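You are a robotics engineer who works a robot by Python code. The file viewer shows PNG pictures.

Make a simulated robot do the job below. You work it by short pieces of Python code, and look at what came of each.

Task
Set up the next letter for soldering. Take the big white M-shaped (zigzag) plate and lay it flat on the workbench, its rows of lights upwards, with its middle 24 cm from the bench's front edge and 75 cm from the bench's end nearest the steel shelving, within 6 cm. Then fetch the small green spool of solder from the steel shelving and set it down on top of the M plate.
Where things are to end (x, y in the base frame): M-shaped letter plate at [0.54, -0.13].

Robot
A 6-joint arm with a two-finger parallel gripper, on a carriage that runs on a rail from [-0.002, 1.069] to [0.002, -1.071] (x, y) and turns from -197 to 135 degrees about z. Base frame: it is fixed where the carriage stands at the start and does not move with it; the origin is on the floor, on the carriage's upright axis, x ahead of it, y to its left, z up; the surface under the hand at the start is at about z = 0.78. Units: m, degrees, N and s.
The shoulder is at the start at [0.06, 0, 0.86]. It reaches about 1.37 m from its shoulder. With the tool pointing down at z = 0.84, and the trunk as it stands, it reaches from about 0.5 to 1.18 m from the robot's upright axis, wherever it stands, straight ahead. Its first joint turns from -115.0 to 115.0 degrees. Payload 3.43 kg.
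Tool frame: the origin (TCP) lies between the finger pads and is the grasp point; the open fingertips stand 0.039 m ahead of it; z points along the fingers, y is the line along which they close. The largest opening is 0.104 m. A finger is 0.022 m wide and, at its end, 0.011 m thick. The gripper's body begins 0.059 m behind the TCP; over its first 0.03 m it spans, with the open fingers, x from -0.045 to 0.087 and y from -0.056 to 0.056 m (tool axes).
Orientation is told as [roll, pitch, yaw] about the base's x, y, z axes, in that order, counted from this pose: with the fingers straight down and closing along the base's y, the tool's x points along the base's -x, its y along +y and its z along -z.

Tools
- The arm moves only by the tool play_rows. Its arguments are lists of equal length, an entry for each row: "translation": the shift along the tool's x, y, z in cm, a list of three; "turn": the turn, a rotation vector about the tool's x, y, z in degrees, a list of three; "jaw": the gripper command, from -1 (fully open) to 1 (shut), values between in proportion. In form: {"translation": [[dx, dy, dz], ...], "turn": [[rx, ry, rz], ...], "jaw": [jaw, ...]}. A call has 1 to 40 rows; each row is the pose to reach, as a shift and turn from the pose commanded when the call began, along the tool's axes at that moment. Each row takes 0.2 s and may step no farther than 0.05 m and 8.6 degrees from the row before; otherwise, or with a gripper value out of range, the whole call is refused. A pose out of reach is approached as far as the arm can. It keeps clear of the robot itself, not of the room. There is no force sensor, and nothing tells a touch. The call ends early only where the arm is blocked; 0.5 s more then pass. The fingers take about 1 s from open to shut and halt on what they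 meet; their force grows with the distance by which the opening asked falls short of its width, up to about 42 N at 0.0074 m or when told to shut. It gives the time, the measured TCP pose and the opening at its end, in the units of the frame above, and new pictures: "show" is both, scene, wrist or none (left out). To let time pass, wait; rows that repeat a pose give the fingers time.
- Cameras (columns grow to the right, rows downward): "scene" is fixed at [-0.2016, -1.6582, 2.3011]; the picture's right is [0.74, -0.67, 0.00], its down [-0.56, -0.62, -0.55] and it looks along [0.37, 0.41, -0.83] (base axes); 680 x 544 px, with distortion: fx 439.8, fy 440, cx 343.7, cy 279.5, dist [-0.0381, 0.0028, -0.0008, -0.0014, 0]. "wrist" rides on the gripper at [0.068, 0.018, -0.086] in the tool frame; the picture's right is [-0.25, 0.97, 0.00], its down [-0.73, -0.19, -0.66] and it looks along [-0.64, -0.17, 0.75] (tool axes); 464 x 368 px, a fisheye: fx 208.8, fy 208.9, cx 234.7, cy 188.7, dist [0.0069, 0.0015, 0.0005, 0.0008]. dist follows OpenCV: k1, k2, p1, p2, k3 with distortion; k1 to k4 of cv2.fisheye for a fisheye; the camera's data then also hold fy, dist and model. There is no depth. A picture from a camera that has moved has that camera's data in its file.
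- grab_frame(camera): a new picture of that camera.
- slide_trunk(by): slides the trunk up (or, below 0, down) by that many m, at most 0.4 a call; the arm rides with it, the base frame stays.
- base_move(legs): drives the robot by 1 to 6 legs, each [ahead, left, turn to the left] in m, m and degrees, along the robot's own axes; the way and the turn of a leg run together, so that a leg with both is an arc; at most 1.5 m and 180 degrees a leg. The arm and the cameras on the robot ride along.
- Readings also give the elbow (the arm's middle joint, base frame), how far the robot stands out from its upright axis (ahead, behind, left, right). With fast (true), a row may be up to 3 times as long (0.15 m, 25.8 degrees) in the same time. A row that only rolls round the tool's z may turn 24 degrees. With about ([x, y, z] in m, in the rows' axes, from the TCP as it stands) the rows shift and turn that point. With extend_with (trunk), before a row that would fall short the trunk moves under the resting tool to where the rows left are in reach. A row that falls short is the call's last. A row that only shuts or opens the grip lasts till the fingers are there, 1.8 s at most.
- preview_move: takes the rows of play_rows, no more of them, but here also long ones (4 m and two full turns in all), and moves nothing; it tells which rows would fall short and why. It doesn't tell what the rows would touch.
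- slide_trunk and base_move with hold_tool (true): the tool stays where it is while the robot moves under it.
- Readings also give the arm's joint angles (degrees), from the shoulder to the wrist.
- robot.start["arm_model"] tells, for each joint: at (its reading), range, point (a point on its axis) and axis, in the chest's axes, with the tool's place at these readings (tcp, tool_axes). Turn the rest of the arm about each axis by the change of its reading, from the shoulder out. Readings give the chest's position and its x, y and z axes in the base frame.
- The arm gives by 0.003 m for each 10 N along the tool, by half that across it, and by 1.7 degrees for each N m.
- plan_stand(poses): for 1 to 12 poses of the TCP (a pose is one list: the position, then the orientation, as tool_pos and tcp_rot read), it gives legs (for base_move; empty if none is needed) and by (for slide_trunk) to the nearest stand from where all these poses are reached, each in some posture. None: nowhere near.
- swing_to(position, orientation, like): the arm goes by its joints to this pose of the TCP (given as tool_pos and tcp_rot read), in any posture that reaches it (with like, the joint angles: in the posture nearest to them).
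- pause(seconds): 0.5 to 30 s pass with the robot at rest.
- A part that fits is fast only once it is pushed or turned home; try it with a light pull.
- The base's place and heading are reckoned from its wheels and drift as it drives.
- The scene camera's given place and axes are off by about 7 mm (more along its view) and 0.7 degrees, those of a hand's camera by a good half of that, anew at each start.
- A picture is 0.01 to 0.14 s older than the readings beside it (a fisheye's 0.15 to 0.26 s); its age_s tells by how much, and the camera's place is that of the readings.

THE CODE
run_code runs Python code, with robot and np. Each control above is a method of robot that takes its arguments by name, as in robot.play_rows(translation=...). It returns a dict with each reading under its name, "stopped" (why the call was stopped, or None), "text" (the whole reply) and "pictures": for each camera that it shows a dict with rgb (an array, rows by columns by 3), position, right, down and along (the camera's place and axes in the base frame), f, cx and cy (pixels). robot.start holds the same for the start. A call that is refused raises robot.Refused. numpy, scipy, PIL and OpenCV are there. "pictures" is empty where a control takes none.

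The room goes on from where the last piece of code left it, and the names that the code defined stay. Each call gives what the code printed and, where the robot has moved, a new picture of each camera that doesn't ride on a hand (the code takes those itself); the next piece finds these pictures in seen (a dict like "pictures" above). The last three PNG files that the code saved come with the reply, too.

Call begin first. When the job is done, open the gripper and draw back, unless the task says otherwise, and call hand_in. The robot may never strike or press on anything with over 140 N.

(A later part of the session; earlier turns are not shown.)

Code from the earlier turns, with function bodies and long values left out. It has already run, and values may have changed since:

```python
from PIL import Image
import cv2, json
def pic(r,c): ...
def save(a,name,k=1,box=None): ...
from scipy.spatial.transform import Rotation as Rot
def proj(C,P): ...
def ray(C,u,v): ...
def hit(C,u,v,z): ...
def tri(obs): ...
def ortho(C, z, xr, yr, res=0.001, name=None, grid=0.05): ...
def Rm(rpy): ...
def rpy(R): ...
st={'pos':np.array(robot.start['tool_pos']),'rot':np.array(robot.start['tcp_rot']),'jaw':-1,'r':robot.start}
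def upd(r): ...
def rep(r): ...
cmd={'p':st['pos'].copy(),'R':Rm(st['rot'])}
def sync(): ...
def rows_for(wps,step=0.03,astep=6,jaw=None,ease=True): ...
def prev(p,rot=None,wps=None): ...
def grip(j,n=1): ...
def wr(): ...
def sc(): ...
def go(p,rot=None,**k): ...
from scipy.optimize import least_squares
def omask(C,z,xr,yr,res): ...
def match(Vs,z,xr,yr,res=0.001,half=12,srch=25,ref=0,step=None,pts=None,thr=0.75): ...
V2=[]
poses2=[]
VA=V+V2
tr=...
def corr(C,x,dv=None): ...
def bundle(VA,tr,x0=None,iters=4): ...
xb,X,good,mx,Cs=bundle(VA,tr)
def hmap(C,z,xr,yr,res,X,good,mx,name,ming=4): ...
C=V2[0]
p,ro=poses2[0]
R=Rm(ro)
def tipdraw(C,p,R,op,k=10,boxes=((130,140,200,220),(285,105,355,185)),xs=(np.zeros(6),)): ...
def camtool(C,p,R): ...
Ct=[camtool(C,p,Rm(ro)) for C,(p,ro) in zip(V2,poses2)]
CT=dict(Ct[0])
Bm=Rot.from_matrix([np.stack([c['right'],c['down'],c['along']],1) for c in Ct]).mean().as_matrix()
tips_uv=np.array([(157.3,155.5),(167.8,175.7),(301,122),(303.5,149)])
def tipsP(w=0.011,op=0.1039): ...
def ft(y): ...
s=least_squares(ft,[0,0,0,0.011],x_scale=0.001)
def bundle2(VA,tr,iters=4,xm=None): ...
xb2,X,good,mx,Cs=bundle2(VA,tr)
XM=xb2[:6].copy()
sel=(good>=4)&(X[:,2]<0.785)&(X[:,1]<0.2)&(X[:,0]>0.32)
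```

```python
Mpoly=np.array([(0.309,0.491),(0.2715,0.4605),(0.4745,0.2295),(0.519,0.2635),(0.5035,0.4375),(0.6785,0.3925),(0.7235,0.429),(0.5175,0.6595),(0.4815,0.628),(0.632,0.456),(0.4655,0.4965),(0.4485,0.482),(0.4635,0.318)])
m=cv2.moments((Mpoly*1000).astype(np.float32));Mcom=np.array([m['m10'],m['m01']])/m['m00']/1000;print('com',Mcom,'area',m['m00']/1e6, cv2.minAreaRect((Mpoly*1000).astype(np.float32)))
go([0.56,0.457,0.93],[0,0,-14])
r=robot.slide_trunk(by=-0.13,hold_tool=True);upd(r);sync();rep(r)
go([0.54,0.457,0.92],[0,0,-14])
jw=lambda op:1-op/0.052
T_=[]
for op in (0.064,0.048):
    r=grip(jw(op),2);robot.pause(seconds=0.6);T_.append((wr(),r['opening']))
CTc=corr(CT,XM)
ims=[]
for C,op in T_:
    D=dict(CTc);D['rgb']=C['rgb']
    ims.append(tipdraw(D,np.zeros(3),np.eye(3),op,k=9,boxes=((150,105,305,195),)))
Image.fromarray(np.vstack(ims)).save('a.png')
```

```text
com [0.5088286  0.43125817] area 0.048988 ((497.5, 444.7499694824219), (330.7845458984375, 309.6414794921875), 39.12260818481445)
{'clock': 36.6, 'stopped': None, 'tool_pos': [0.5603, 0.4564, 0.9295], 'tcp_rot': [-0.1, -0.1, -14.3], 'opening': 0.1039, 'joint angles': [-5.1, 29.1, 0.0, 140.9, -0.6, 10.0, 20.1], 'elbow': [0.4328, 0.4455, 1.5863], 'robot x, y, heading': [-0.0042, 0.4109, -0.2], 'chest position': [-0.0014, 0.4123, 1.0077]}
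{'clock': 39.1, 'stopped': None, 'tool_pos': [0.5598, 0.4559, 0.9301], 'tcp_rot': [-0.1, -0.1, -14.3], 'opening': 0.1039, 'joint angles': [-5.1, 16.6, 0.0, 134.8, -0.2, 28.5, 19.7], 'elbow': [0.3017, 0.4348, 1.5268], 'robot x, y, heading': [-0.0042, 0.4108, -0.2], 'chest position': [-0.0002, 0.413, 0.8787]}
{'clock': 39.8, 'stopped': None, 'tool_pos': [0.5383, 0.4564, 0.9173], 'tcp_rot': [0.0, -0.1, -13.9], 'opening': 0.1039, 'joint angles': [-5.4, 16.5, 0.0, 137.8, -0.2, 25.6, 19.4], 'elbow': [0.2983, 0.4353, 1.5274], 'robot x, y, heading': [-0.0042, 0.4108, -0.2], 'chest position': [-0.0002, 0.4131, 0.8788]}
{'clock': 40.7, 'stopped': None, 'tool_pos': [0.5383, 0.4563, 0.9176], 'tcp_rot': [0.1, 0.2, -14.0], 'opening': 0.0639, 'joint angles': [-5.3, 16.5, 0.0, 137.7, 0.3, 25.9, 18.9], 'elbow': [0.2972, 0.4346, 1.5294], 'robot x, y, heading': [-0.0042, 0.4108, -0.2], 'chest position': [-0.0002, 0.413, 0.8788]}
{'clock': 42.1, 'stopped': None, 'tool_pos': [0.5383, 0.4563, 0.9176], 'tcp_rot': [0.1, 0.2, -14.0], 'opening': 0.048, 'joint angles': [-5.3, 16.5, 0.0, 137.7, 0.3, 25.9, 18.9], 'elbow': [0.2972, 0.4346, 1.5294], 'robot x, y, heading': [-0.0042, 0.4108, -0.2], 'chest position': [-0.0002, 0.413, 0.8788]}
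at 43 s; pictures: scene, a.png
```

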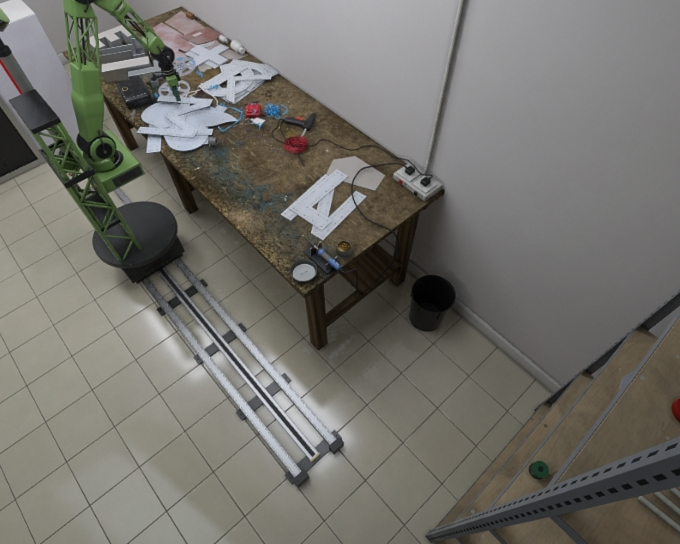

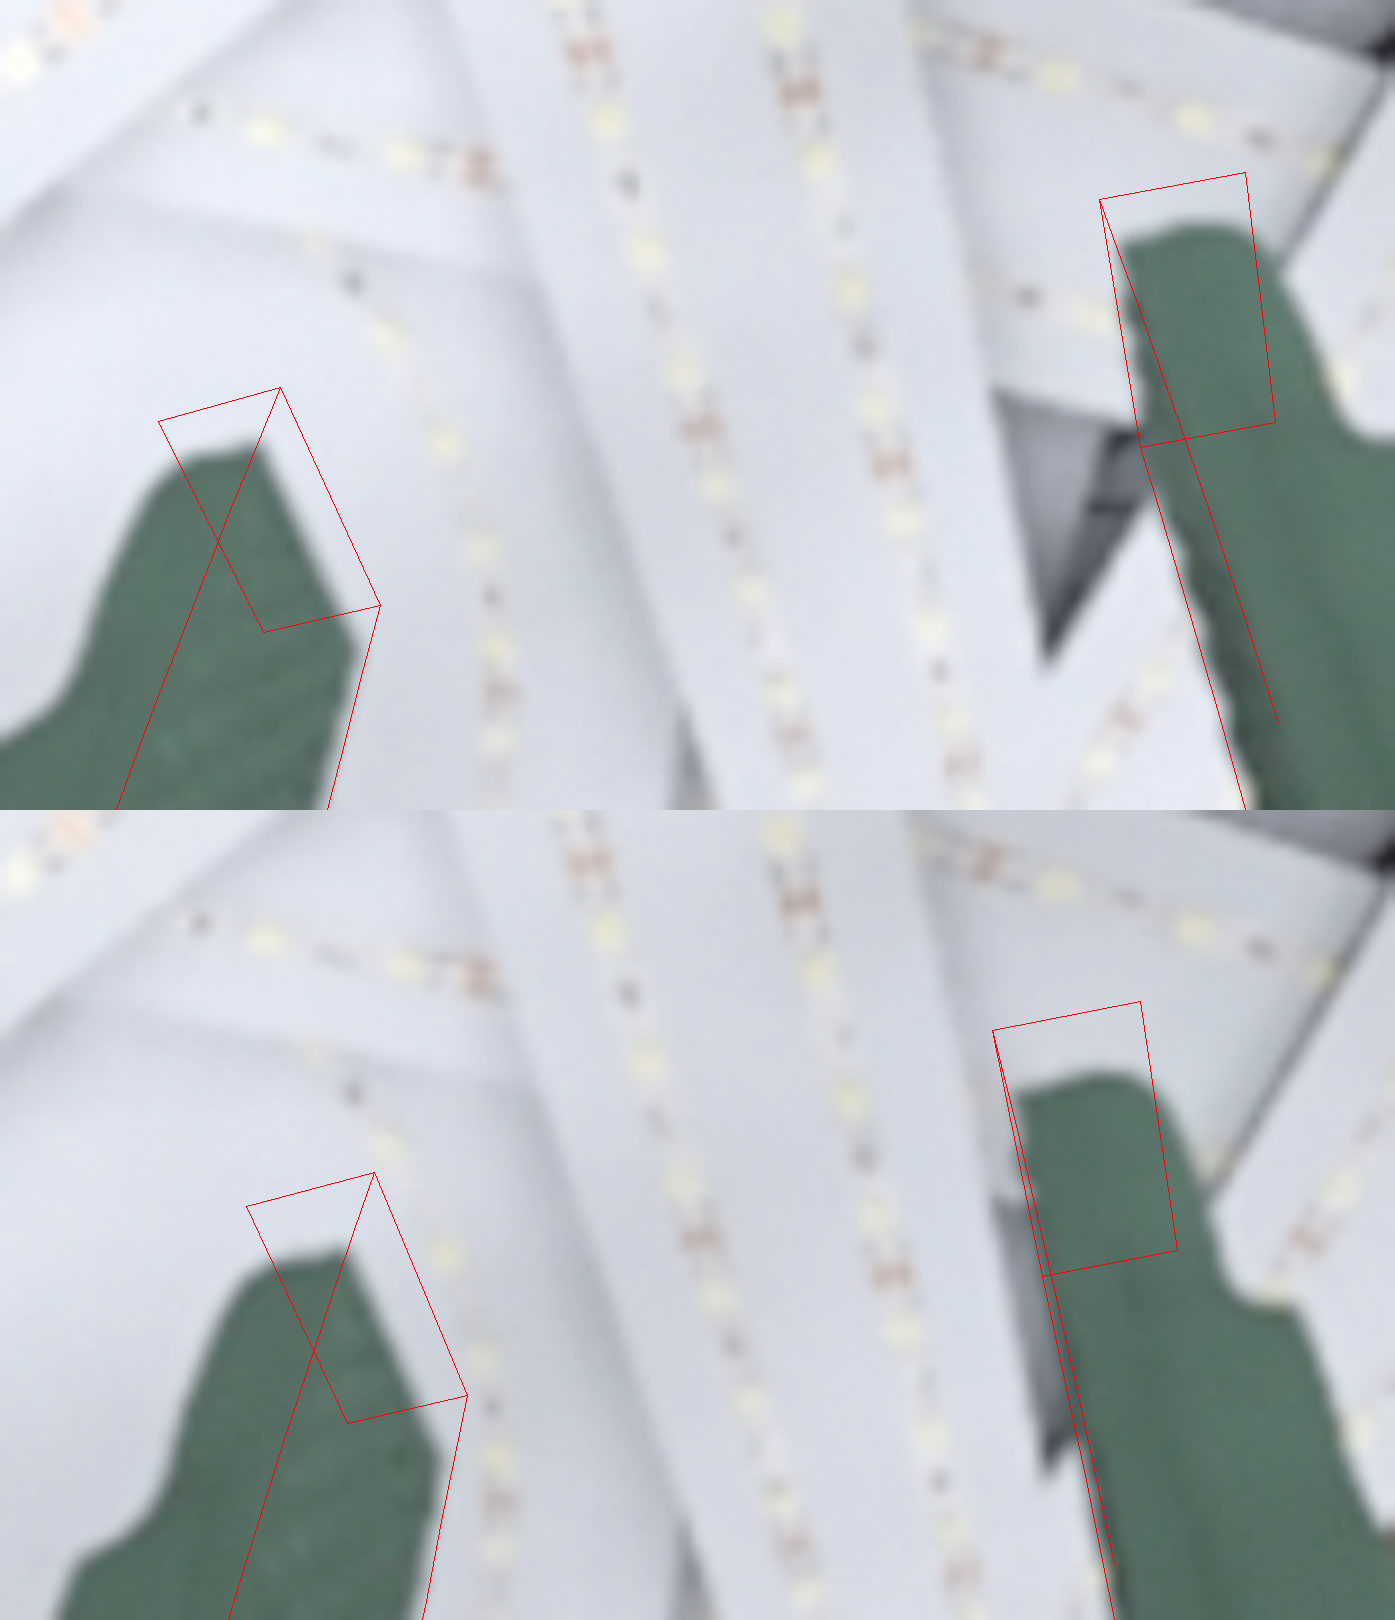

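```python
for op,pts in ((0.0639,[(260,440),(357,650),(1122,243)]),(0.048,[(345,438),(443,652),(1018,287)])):
    uv=np.array(pts)/9+[150,105]-0.5
    for mode in ('z','zx','zy'):
        def f(y):
            P=tipsP(0.0102,op)[:3];P[:,2]+=y[0]
            if mode=='zx':P[:,0]+=y[1]
            if mode=='zy':P[:,1]+=np.sign(P[:,1])*y[1]
            return np.r_[(proj(CTc,P)-uv).ravel(),y[1]]
        s=least_squares(f,[0,0.],x_scale=0.001);print(op,mode,(s.x*1000).round(1),s.fun.round(1))
ims=[]
for op in (0.104,0.085,0.07,0.055,0.03,0.0):
    r=grip(jw(op),2);robot.pause(seconds=0.6);C=wr();T_.append((C,r['opening']));ims.append(C['rgb'][90:290,70:410])
save(np.vstack([np.hstack(ims[:2]),np.hstack(ims[2:4]),np.hstack(ims[4:])]),'a.png',2.2)
grip(jw(0.064),2)
```

```text
0.0639 z [-6.8  0. ] [ 0.7  0.2  0.7 -0.2 -0.7  0.7  0. ]
0.0639 zx [-8.   0.9] [-0.2  0.  -0.  -0.1 -0.6  0.3  0. ]
0.0639 zy [-6.4  0.6] [ 0.   0.1  0.  -0.4  0.1  0.3  0. ]
0.048 z [-10.   0.] [ 1.1  0.1  0.7  0.1 -0.9  0.5  0. ]
0.048 zx [-11.4   1. ] [ 0.1 -0.  -0.1  0.2 -1.   0.1  0. ]
0.048 zy [-9.6  0.7] [ 0.2  0.1 -0.1 -0.1  0.1  0.   0. ]
{'clock': 43.7, 'stopped': None, 'tool_pos': [0.5384, 0.4564, 0.9176], 'tcp_rot': [0.1, 0.2, -14.0], 'opening': 0.1041, 'joint angles': [-5.3, 16.5, 0.0, 137.7, 0.3, 25.9, 18.9], 'elbow': [0.2972, 0.4346, 1.5294], 'robot x, y, heading': [-0.0042, 0.4108, -0.2], 'chest position': [-0.0002, 0.413, 0.8788]}
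{'clock': 45.1, 'stopped': None, 'tool_pos': [0.5384, 0.4564, 0.9176], 'tcp_rot': [0.1, 0.2, -14.0], 'opening': 0.0848, 'joint angles': [-5.3, 16.5, 0.0, 137.7, 0.3, 25.9, 18.9], 'elbow': [0.2972, 0.4346, 1.5294], 'robot x, y, heading': [-0.0042, 0.4108, -0.2], 'chest position': [-0.0002, 0.413, 0.8788]}
{'clock': 46.5, 'stopped': None, 'tool_pos': [0.5384, 0.4564, 0.9176], 'tcp_rot': [0.1, 0.2, -14.0], 'opening': 0.0699, 'joint angles': [-5.3, 16.5, 0.0, 137.7, 0.3, 25.9, 18.9], 'elbow': [0.2972, 0.4346, 1.5294], 'robot x, y, heading': [-0.0042, 0.4108, -0.2], 'chest position': [-0.0002, 0.413, 0.8788]}
{'clock': 47.9, 'stopped': None, 'tool_pos': [0.5384, 0.4564, 0.9176], 'tcp_rot': [0.1, 0.2, -14.0], 'opening': 0.0548, 'joint angles': [-5.3, 16.5, 0.0, 137.7, 0.3, 25.9, 18.9], 'elbow': [0.2972, 0.4346, 1.5294], 'robot x, y, heading': [-0.0042, 0.4108, -0.2], 'chest position': [-0.0002, 0.413, 0.8788]}
{'clock': 49.7, 'stopped': None, 'tool_pos': [0.5384, 0.4564, 0.9176], 'tcp_rot': [0.1, 0.2, -14.0], 'opening': 0.03, 'joint angles': [-5.3, 16.5, 0.0, 137.7, 0.3, 25.9, 18.9], 'elbow': [0.2972, 0.4346, 1.5294], 'robot x, y, heading': [-0.0042, 0.4108, -0.2], 'chest position': [-0.0002, 0.413, 0.8788]}
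{'clock': 51.3, 'stopped': None, 'tool_pos': [0.5384, 0.4564, 0.9176], 'tcp_rot': [0.1, 0.2, -14.0], 'opening': 0.0002, 'joint angles': [-5.3, 16.5, 0.0, 137.7, 0.3, 25.9, 18.9], 'elbow': [0.2972, 0.4346, 1.5294], 'robot x, y, heading': [-0.0042, 0.4108, -0.2], 'chest position': [-0.0002, 0.413, 0.8788]}
{'clock': 53.1, 'stopped': None, 'tool_pos': [0.5384, 0.4564, 0.9176], 'tcp_rot': [0.1, 0.2, -14.0], 'opening': 0.0641, 'joint angles': [-5.3, 16.5, 0.0, 137.7, 0.3, 25.9, 18.9], 'elbow': [0.2972, 0.4346, 1.5294], 'robot x, y, heading': [-0.0042, 0.4108, -0.2], 'chest position': [-0.0002, 0.413, 0.8788]}
at 53 s; pictures: scene, a.png
```

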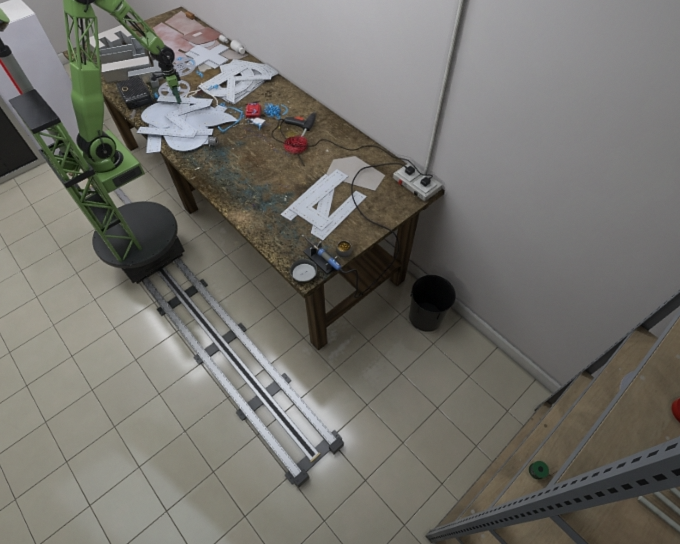

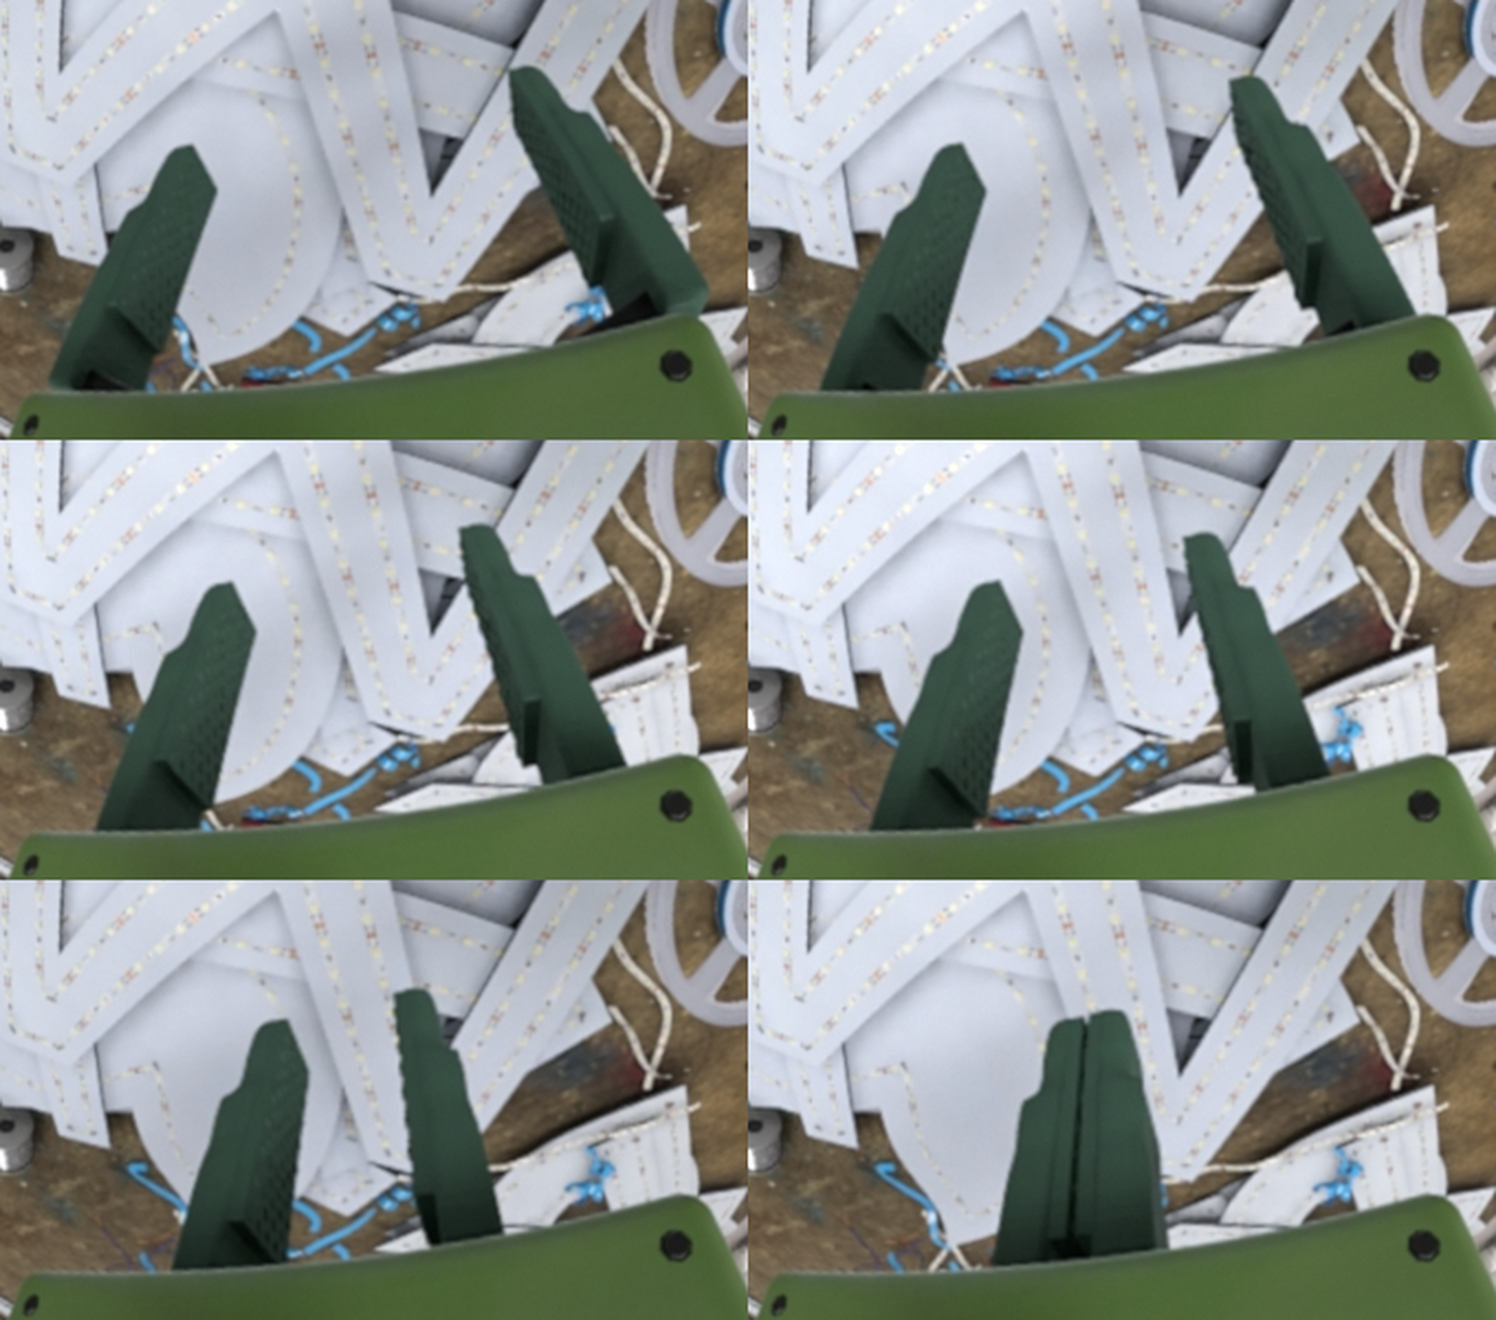

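```python
tipz=lambda op:0.039-0.178*(0.104-op)
Rtilt=Rot.from_euler('xy',[1.0,-0.9],degrees=True).as_matrix()
Rg=Rtilt@Rm([0,0,-14]);gxy=np.array([0.530,0.4556])
grip(jw(0.060),2)
go([*gxy,0.822+tipz(0.06)],Rg,step=0.01)
r=robot.pause(seconds=0.7);upd(r);rep(r)
def wc(): return corr(wr(),XM)
def draw(C,polys,k=3,box=None,name=None,cols=((255,0,0),(0,160,255),(0,200,0),(255,0,255)),gam=1):
    box=box or (0,0,C['rgb'].shape[1],C['rgb'].shape[0])
    im=np.array(Image.fromarray(C['rgb'][box[1]:box[3],box[0]:box[2]]).resize((int((box[2]-box[0])*k),int((box[3]-box[1])*k)),Image.BICUBIC))
    if gam!=1: im=(255*(im/255.)**gam).astype(np.uint8)
    for i,P in enumerate(polys):
        P=np.array(P,float);Q=np.vstack([np.linspace(P[j],P[(j+1)%len(P)],10) for j in range(len(P))])
        uv=(proj(C,Q)+0.5-box[:2])*k;cv2.polylines(im,[uv.astype(np.int32)],True,cols[i%len(cols)],1)
    if name: Image.fromarray(im).save(name)
    return im
Mz=lambda xy:0.8075+0.016*(xy[...,0]-0.52)+0.018*(xy[...,1]-0.46)
M3=np.c_[Mpoly,Mz(Mpoly)]
def foot(p,R,op,z=None):
    out=[]
    for s in(-1,1):
        P=p+np.array([[a,s*(op/2+b),tipz(op)] for a,b in((-.011,0),(.011,0),(.011,.011),(-.011,.011))])@R.T
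        if z is not None:P[:,2]=z
        out.append(P)
    return out
H1=wc();draw(H1,[M3]+foot(st['pos'],Rm(st['rot']),0.06,0.805),k=6,box=(130,60,340,240),name='a.png',gam=1.5)
```

```text
{'clock': 53.9, 'stopped': None, 'tool_pos': [0.5384, 0.4564, 0.9176], 'tcp_rot': [0.1, 0.2, -14.0], 'opening': 0.0599, 'joint angles': [-5.3, 16.5, 0.0, 137.7, 0.3, 25.9, 18.9], 'elbow': [0.2972, 0.4346, 1.5294], 'robot x, y, heading': [-0.0042, 0.4108, -0.2], 'chest position': [-0.0002, 0.413, 0.8788]}
{'clock': 56.0, 'stopped': None, 'tool_pos': [0.5317, 0.4554, 0.8527], 'tcp_rot': [1.0, -0.3, -13.8], 'opening': 0.0599, 'joint angles': [-4.9, 22.3, 0.0, 142.4, 3.2, 14.8, 15.6], 'elbow': [0.3611, 0.4376, 1.4988], 'robot x, y, heading': [-0.0042, 0.4108, -0.2], 'chest position': [-0.0001, 0.413, 0.8788]}
{'clock': 56.7, 'stopped': None, 'tool_pos': [0.5316, 0.4554, 0.8529], 'tcp_rot': [1.0, -0.3, -13.9], 'opening': 0.0599, 'joint angles': [-4.9, 22.3, 0.0, 142.4, 3.2, 14.8, 15.7], 'elbow': [0.3611, 0.4376, 1.4988], 'robot x, y, heading': [-0.0042, 0.4108, -0.2], 'chest position': [-0.0002, 0.413, 0.8788]}
at 57 s; pictures: scene, a.png
```

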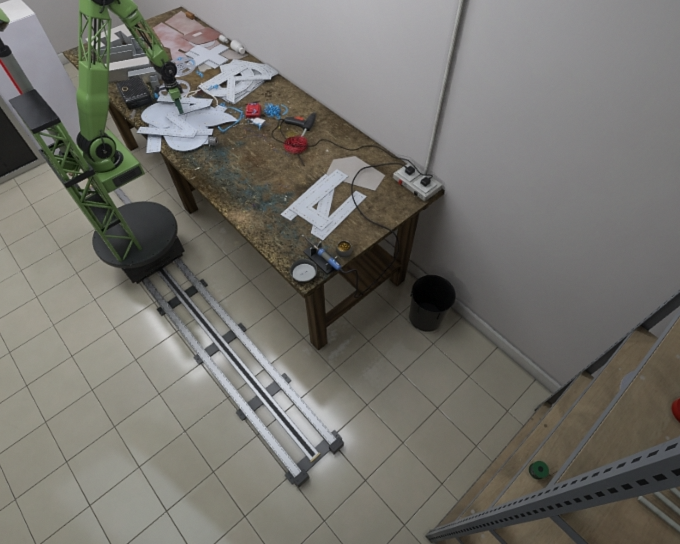

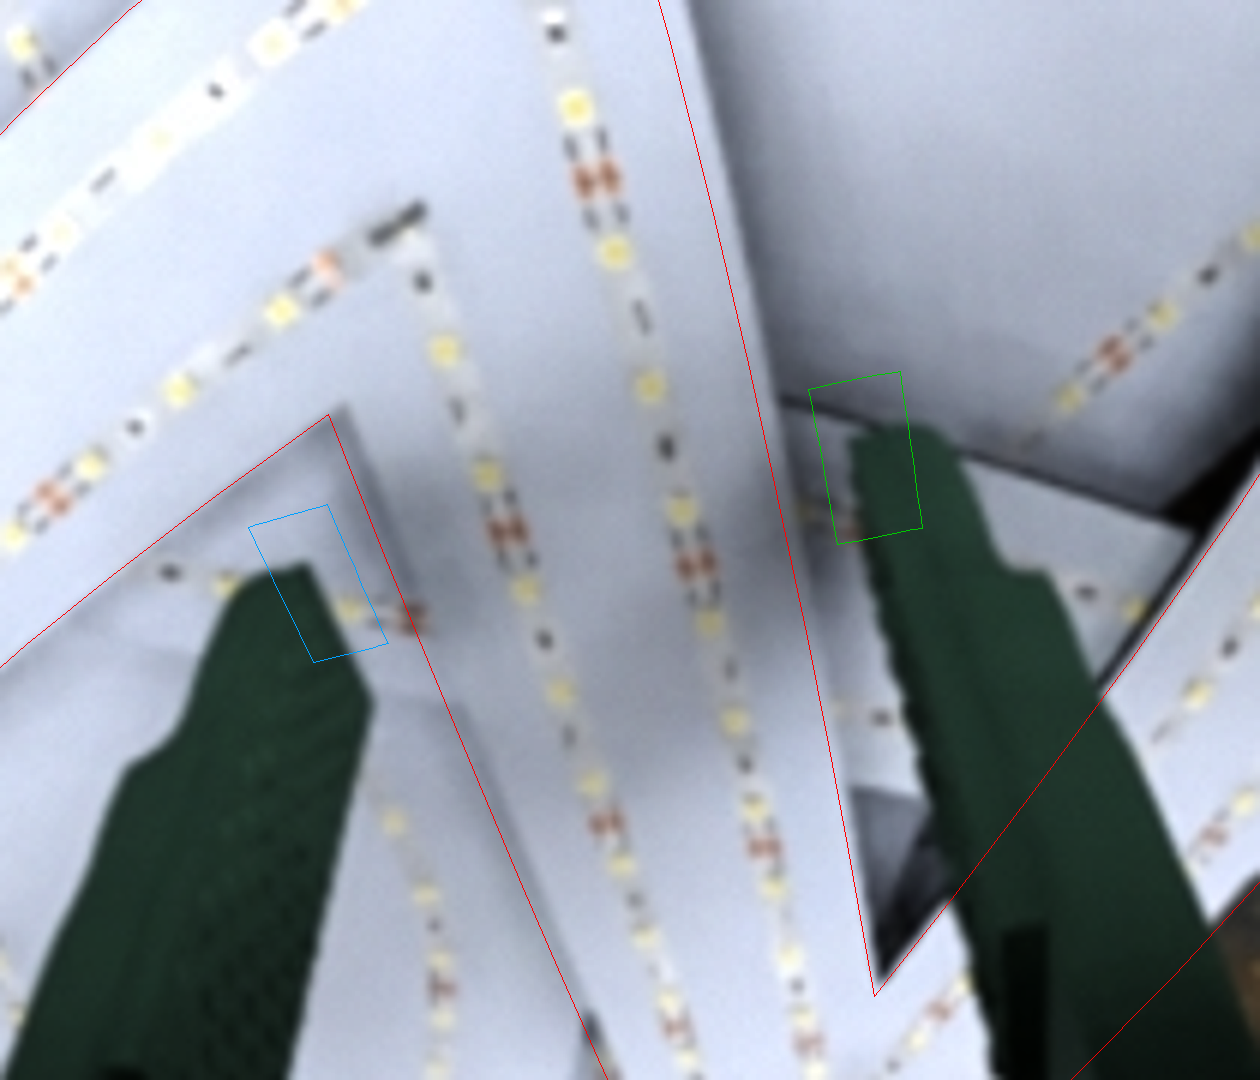

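```python
gxy=np.array([0.5295,0.4575])
go([*gxy,0.845],Rg,step=0.005)
go([*gxy,0.8355],Rg,step=0.003)
r=robot.pause(seconds=0.6);upd(r);rep(r)
H2=wc();draw(H2,[M3+[0,0.002,0]]+foot(st['pos'],Rm(st['rot']),0.06),k=6,box=(130,60,340,240),name='a.png',gam=1.0)
```

```text
{'clock': 57.6, 'stopped': None, 'tool_pos': [0.5299, 0.457, 0.8446], 'tcp_rot': [0.9, -0.3, -13.9], 'opening': 0.0599, 'joint angles': [-5.1, 23.2, 0.0, 142.8, 3.5, 13.5, 15.5], 'elbow': [0.3719, 0.4386, 1.4931], 'robot x, y, heading': [-0.0042, 0.4108, -0.2], 'chest position': [-0.0003, 0.413, 0.8788]}
{'clock': 59.1, 'stopped': None, 'tool_pos': [0.5297, 0.4589, 0.8357], 'tcp_rot': [0.9, -0.3, -13.9], 'opening': 0.0598, 'joint angles': [-5.3, 24.2, 0.0, 143.3, 3.6, 12.0, 15.7], 'elbow': [0.383, 0.4409, 1.4873], 'robot x, y, heading': [-0.0042, 0.4109, -0.2], 'chest position': [-0.0002, 0.4131, 0.8789]}
{'clock': 59.7, 'stopped': None, 'tool_pos': [0.5296, 0.4589, 0.8357], 'tcp_rot': [0.9, -0.3, -13.9], 'opening': 0.0598, 'joint angles': [-5.3, 24.2, 0.0, 143.3, 3.2, 12.0, 16.0], 'elbow': [0.383, 0.4409, 1.4873], 'robot x, y, heading': [-0.0042, 0.4108, -0.2], 'chest position': [-0.0002, 0.4131, 0.8788]}
at 60 s; pictures: scene, a.png
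```

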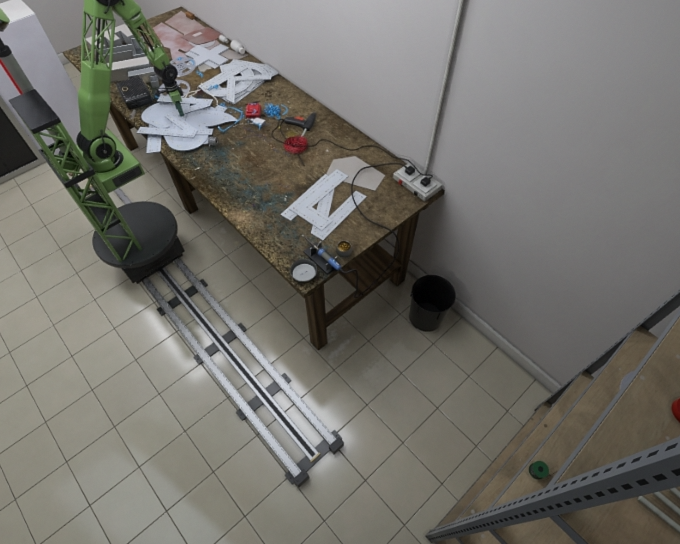

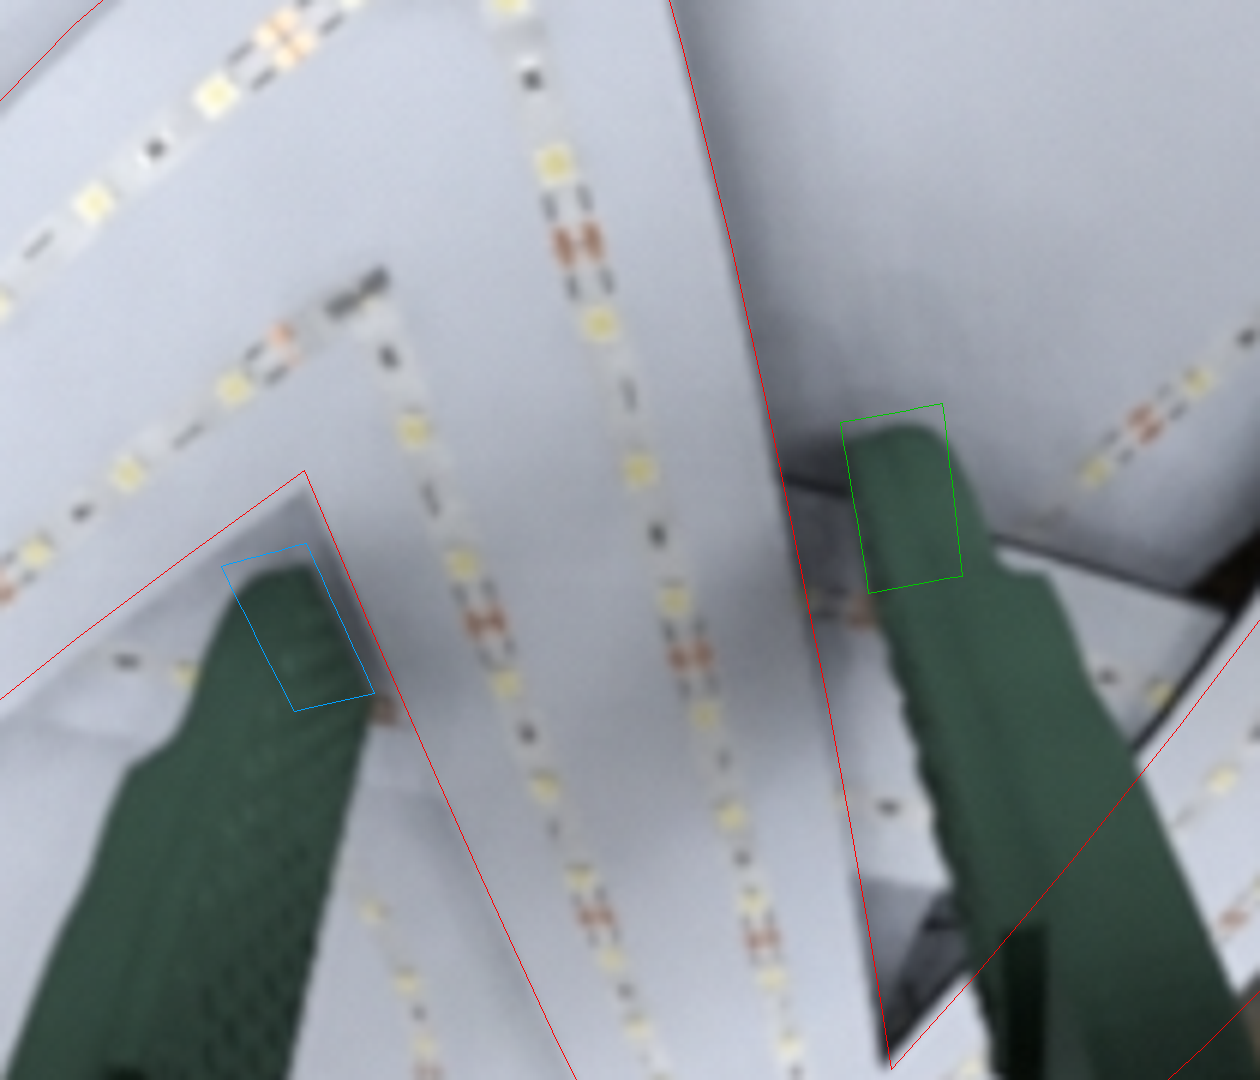

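```python
def rowsrel(dps,jaws):
    R=cmd['R'];r=robot.play_rows(translation=[(R.T@np.array(d)*100).tolist() for d in dps],turn=[[0,0,0]]*len(dps),jaw=list(jaws));upd(r)
    cmd['p']=cmd['p']+np.array(dps[-1]);st['jaw']=jaws[-1]
    if r['stopped']: print(r['text']);sync()
    rep(r);return r
rowsrel([[0,-0.0005,-0.0009],[0,-0.001,-0.0018],[0,-0.001,-0.0027],[0,-0.001,-0.003],[0,-0.001,-0.003]],[jw(0.056),jw(0.052),jw(0.048),jw(0.044),jw(0.044)])
grip(1,2)
r=robot.pause(seconds=0.5);upd(r);rep(r)
H3=wc();draw(H3,[M3+[0,0.002,0]],k=6,box=(130,60,340,240),name='a.png',gam=1.0)
```

```text
{'clock': 61.3, 'stopped': None, 'tool_pos': [0.5288, 0.4568, 0.8332], 'tcp_rot': [0.7, -0.5, -14.0], 'opening': 0.0489, 'joint angles': [-5.3, 24.4, 0.0, 143.5, 2.4, 11.4, 17.0], 'elbow': [0.3841, 0.4414, 1.4847], 'robot x, y, heading': [-0.0042, 0.4108, -0.2], 'chest position': [-0.0003, 0.413, 0.8788]}
{'clock': 62.1, 'stopped': None, 'tool_pos': [0.5289, 0.4566, 0.8332], 'tcp_rot': [0.7, -0.5, -14.1], 'opening': 0.0489, 'joint angles': [-5.2, 24.4, 0.0, 143.5, 2.7, 11.4, 16.6], 'elbow': [0.3879, 0.4426, 1.4874], 'robot x, y, heading': [-0.0042, 0.4108, -0.2], 'chest position': [-0.0003, 0.413, 0.8788]}
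{'clock': 62.6, 'stopped': None, 'tool_pos': [0.529, 0.4567, 0.8332], 'tcp_rot': [0.7, -0.4, -14.1], 'opening': 0.0489, 'joint angles': [-5.2, 24.4, 0.0, 143.4, 2.8, 11.4, 16.6], 'elbow': [0.3879, 0.4426, 1.4874], 'robot x, y, heading': [-0.0042, 0.4108, -0.2], 'chest position': [-0.0003, 0.413, 0.8788]}
at 63 s; pictures: scene, a.png
```

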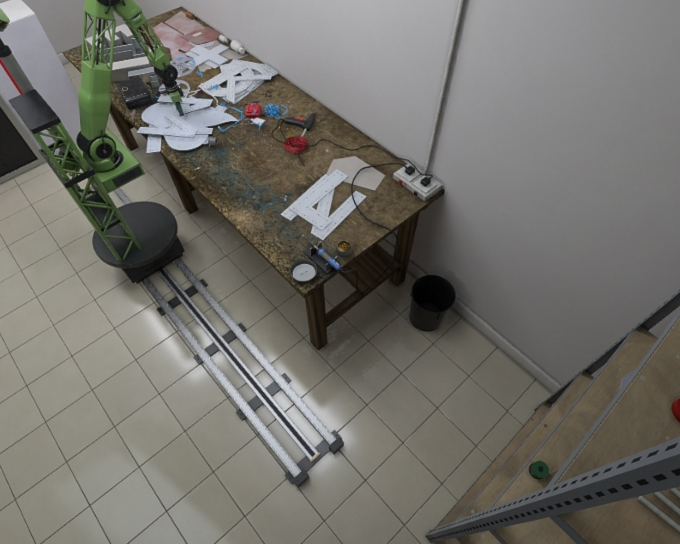

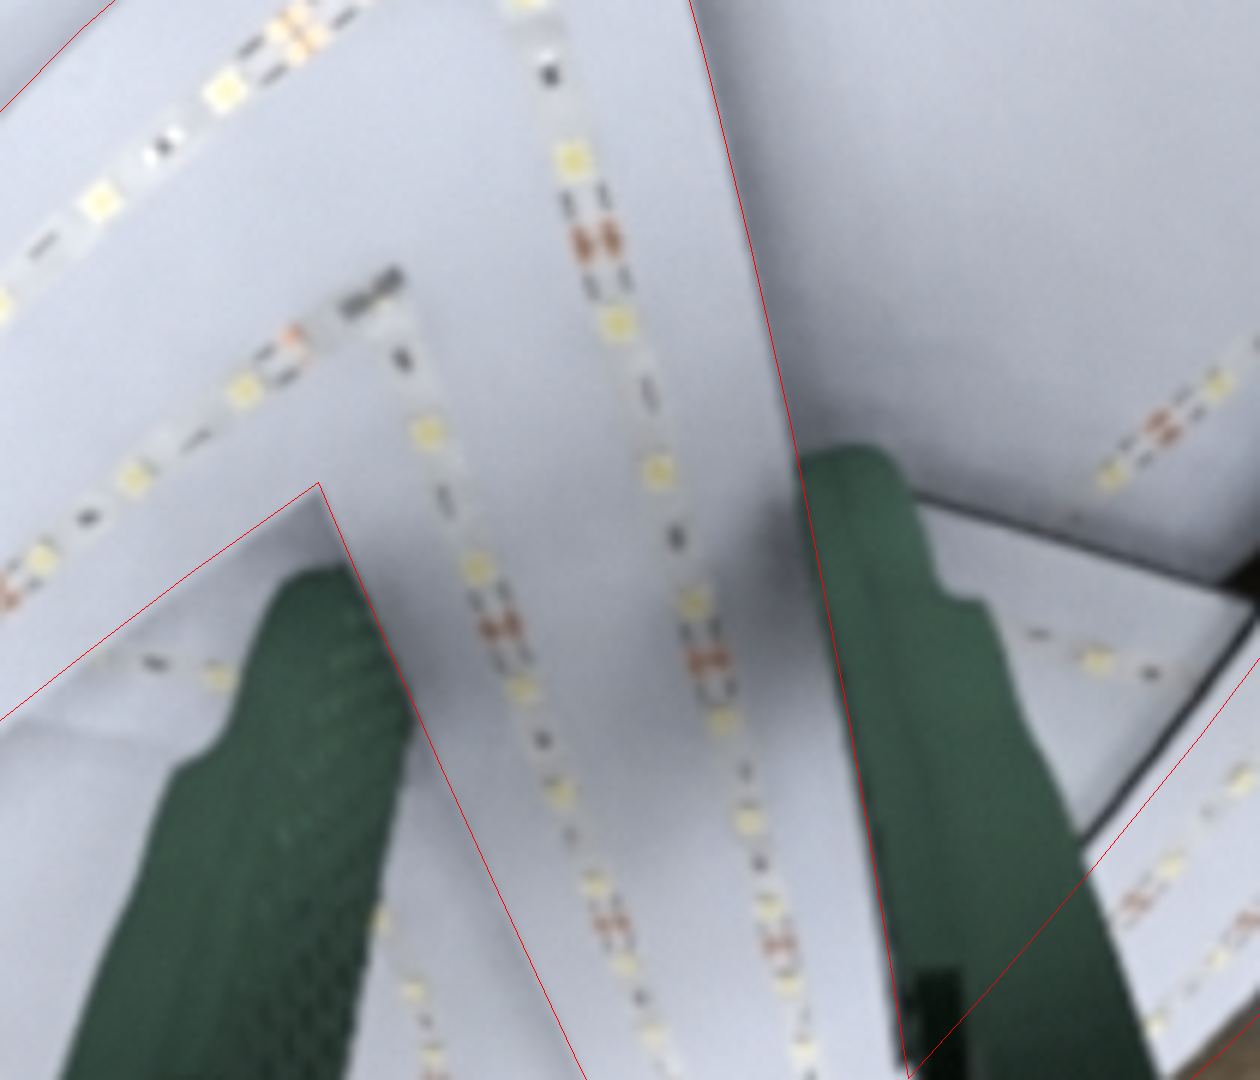

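```python
pg=st['pos'].copy();Rgm=Rm(st['rot']);Mt=(M3+[0,0.002,0]-pg)@Rgm  # M outline in the tool frame
go(cmd['p']+[0,0,0.02],None,step=0.002)
r=robot.pause(seconds=1);upd(r);rep(r)
H4=wc()
def Mnow(): return st['pos']+Mt@Rm(st['rot']).T
a=draw(H3,[M3+[0,0.002,0]],k=2,box=(0,0,464,280));b=draw(H4,[Mnow()],k=2,box=(0,0,464,280))
Image.fromarray(np.vstack([a,b])).save('a.png')
save(sc()['rgb'],'b.png',8,(125,70,255,175))
```

```text
{'clock': 65.7, 'stopped': None, 'tool_pos': [0.5301, 0.455, 0.8515], 'tcp_rot': [1.5, -0.4, -14.1], 'opening': 0.0489, 'joint angles': [-4.8, 22.4, 0.0, 142.6, 5.1, 14.2, 13.9], 'elbow': [0.3635, 0.4354, 1.5008], 'robot x, y, heading': [-0.0042, 0.4108, -0.2], 'chest position': [-0.0002, 0.413, 0.8788]}
{'clock': 66.7, 'stopped': None, 'tool_pos': [0.5301, 0.455, 0.8513], 'tcp_rot': [1.4, -0.4, -14.1], 'opening': 0.0489, 'joint angles': [-4.8, 22.4, 0.0, 142.6, 5.1, 14.2, 13.9], 'elbow': [0.3635, 0.4354, 1.5008], 'robot x, y, heading': [-0.0042, 0.4108, -0.2], 'chest position': [-0.0002, 0.413, 0.8788]}
at 67 s; pictures: scene, a.png, b.png
```

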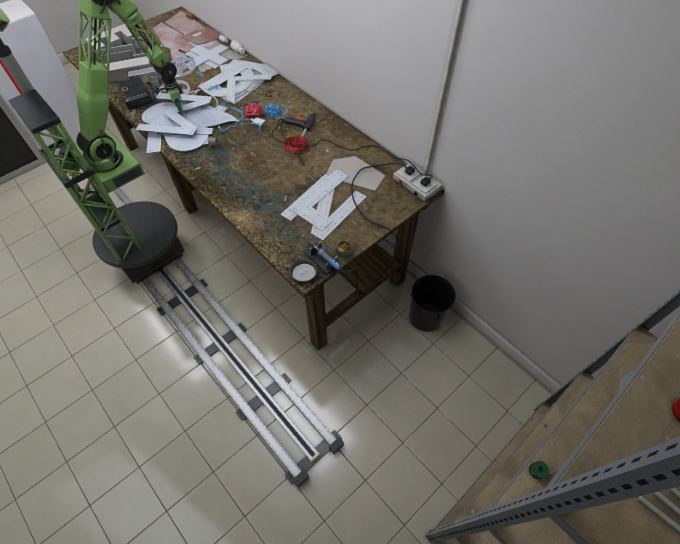

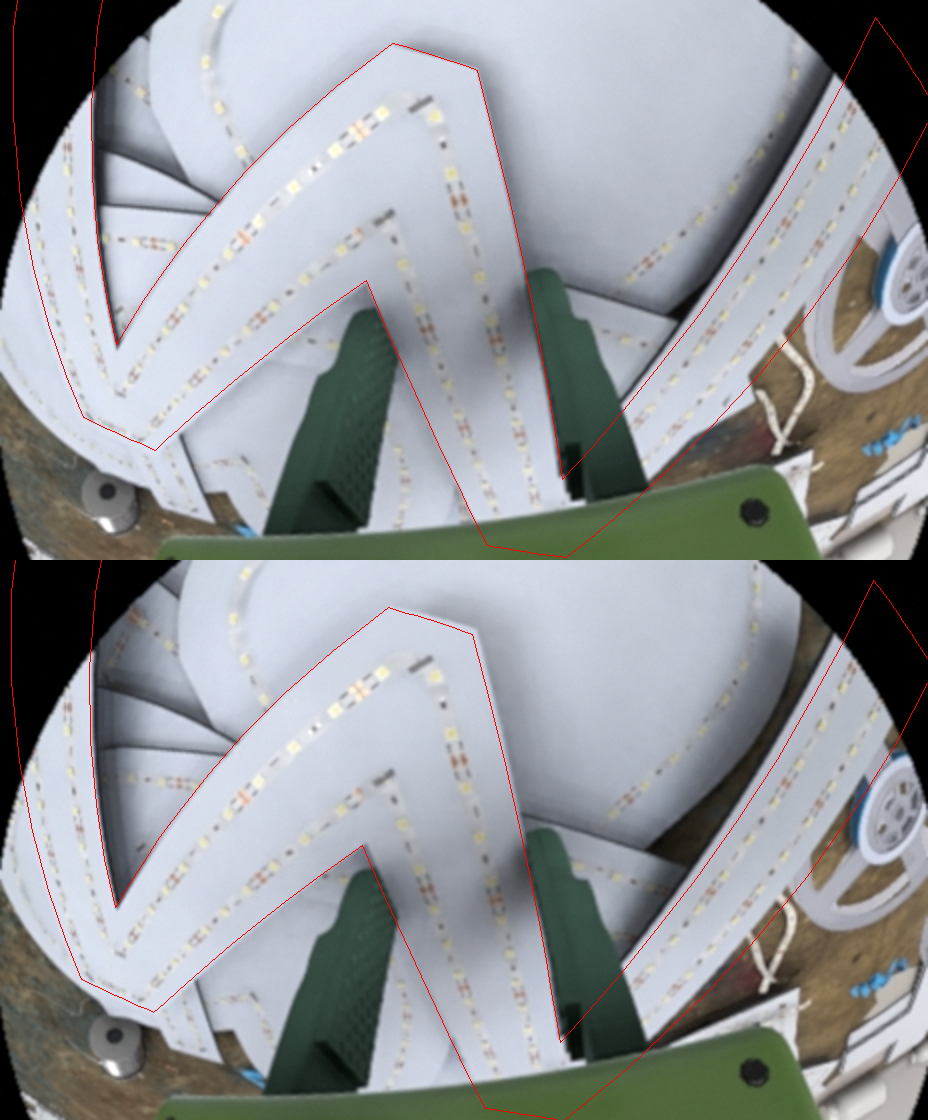

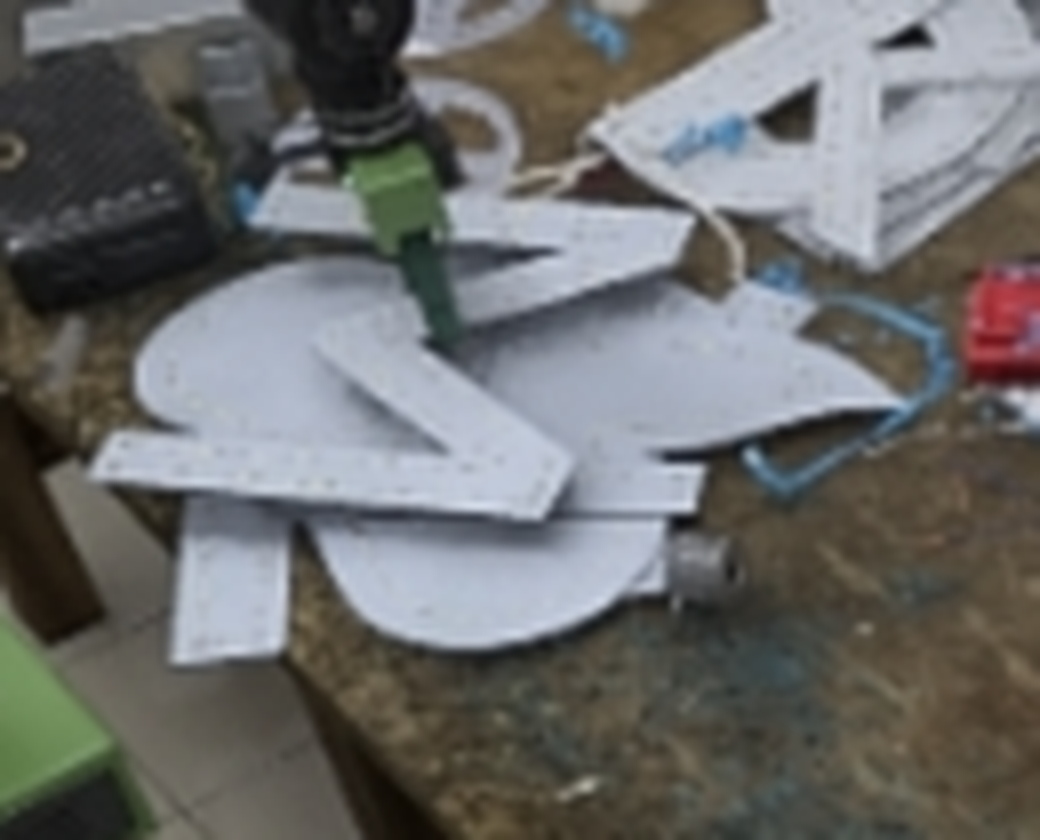

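```python
go([0.53,0.456,0.915],None,step=0.008)
go([0.555,0.44,0.92],Rm([0,0,-14]),step=0.008)
r=robot.base_move(legs=[[0,-0.55,0]]);upd(r);sync();rep(r)
r=robot.pause(seconds=0.6);upd(r)
H5=wc();draw(H5,[Mnow()],k=2.5,name='a.png')
ortho(H5,0.7805,(0.25,0.95),(-0.6,0.3),0.0007,'b.png')
```

```text
{'clock': 69.1, 'stopped': None, 'tool_pos': [0.5307, 0.4568, 0.915], 'tcp_rot': [1.4, -0.4, -14.2], 'opening': 0.0489, 'joint angles': [-4.8, 16.1, 0.0, 139.4, 3.1, 23.7, 16.1], 'elbow': [0.2958, 0.4315, 1.5283], 'robot x, y, heading': [-0.0042, 0.4108, -0.2], 'chest position': [-0.0001, 0.413, 0.8788]}
{'clock': 70.5, 'stopped': None, 'tool_pos': [0.5564, 0.4415, 0.9175], 'tcp_rot': [0.2, 0.1, -14.0], 'opening': 0.0489, 'joint angles': [-3.3, 17.4, 0.0, 135.9, 0.5, 26.8, 16.9], 'elbow': [0.3088, 0.4248, 1.52], 'robot x, y, heading': [-0.0042, 0.4108, -0.2], 'chest position': [-0.0001, 0.4131, 0.8788]}
{'clock': 73.9, 'stopped': None, 'tool_pos': [0.5593, -0.1131, 0.9189], 'tcp_rot': [0.0, 0.3, -14.0], 'opening': 0.0489, 'joint angles': [-3.4, 17.4, 0.0, 135.9, -0.1, 27.0, 17.6], 'elbow': [0.3097, -0.1253, 1.5229], 'robot x, y, heading': [0.0007, -0.144, 0.0], 'chest position': [-0.0006, -0.142, 0.8787]}
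at 75 s; pictures: scene, a.png, b.png
```

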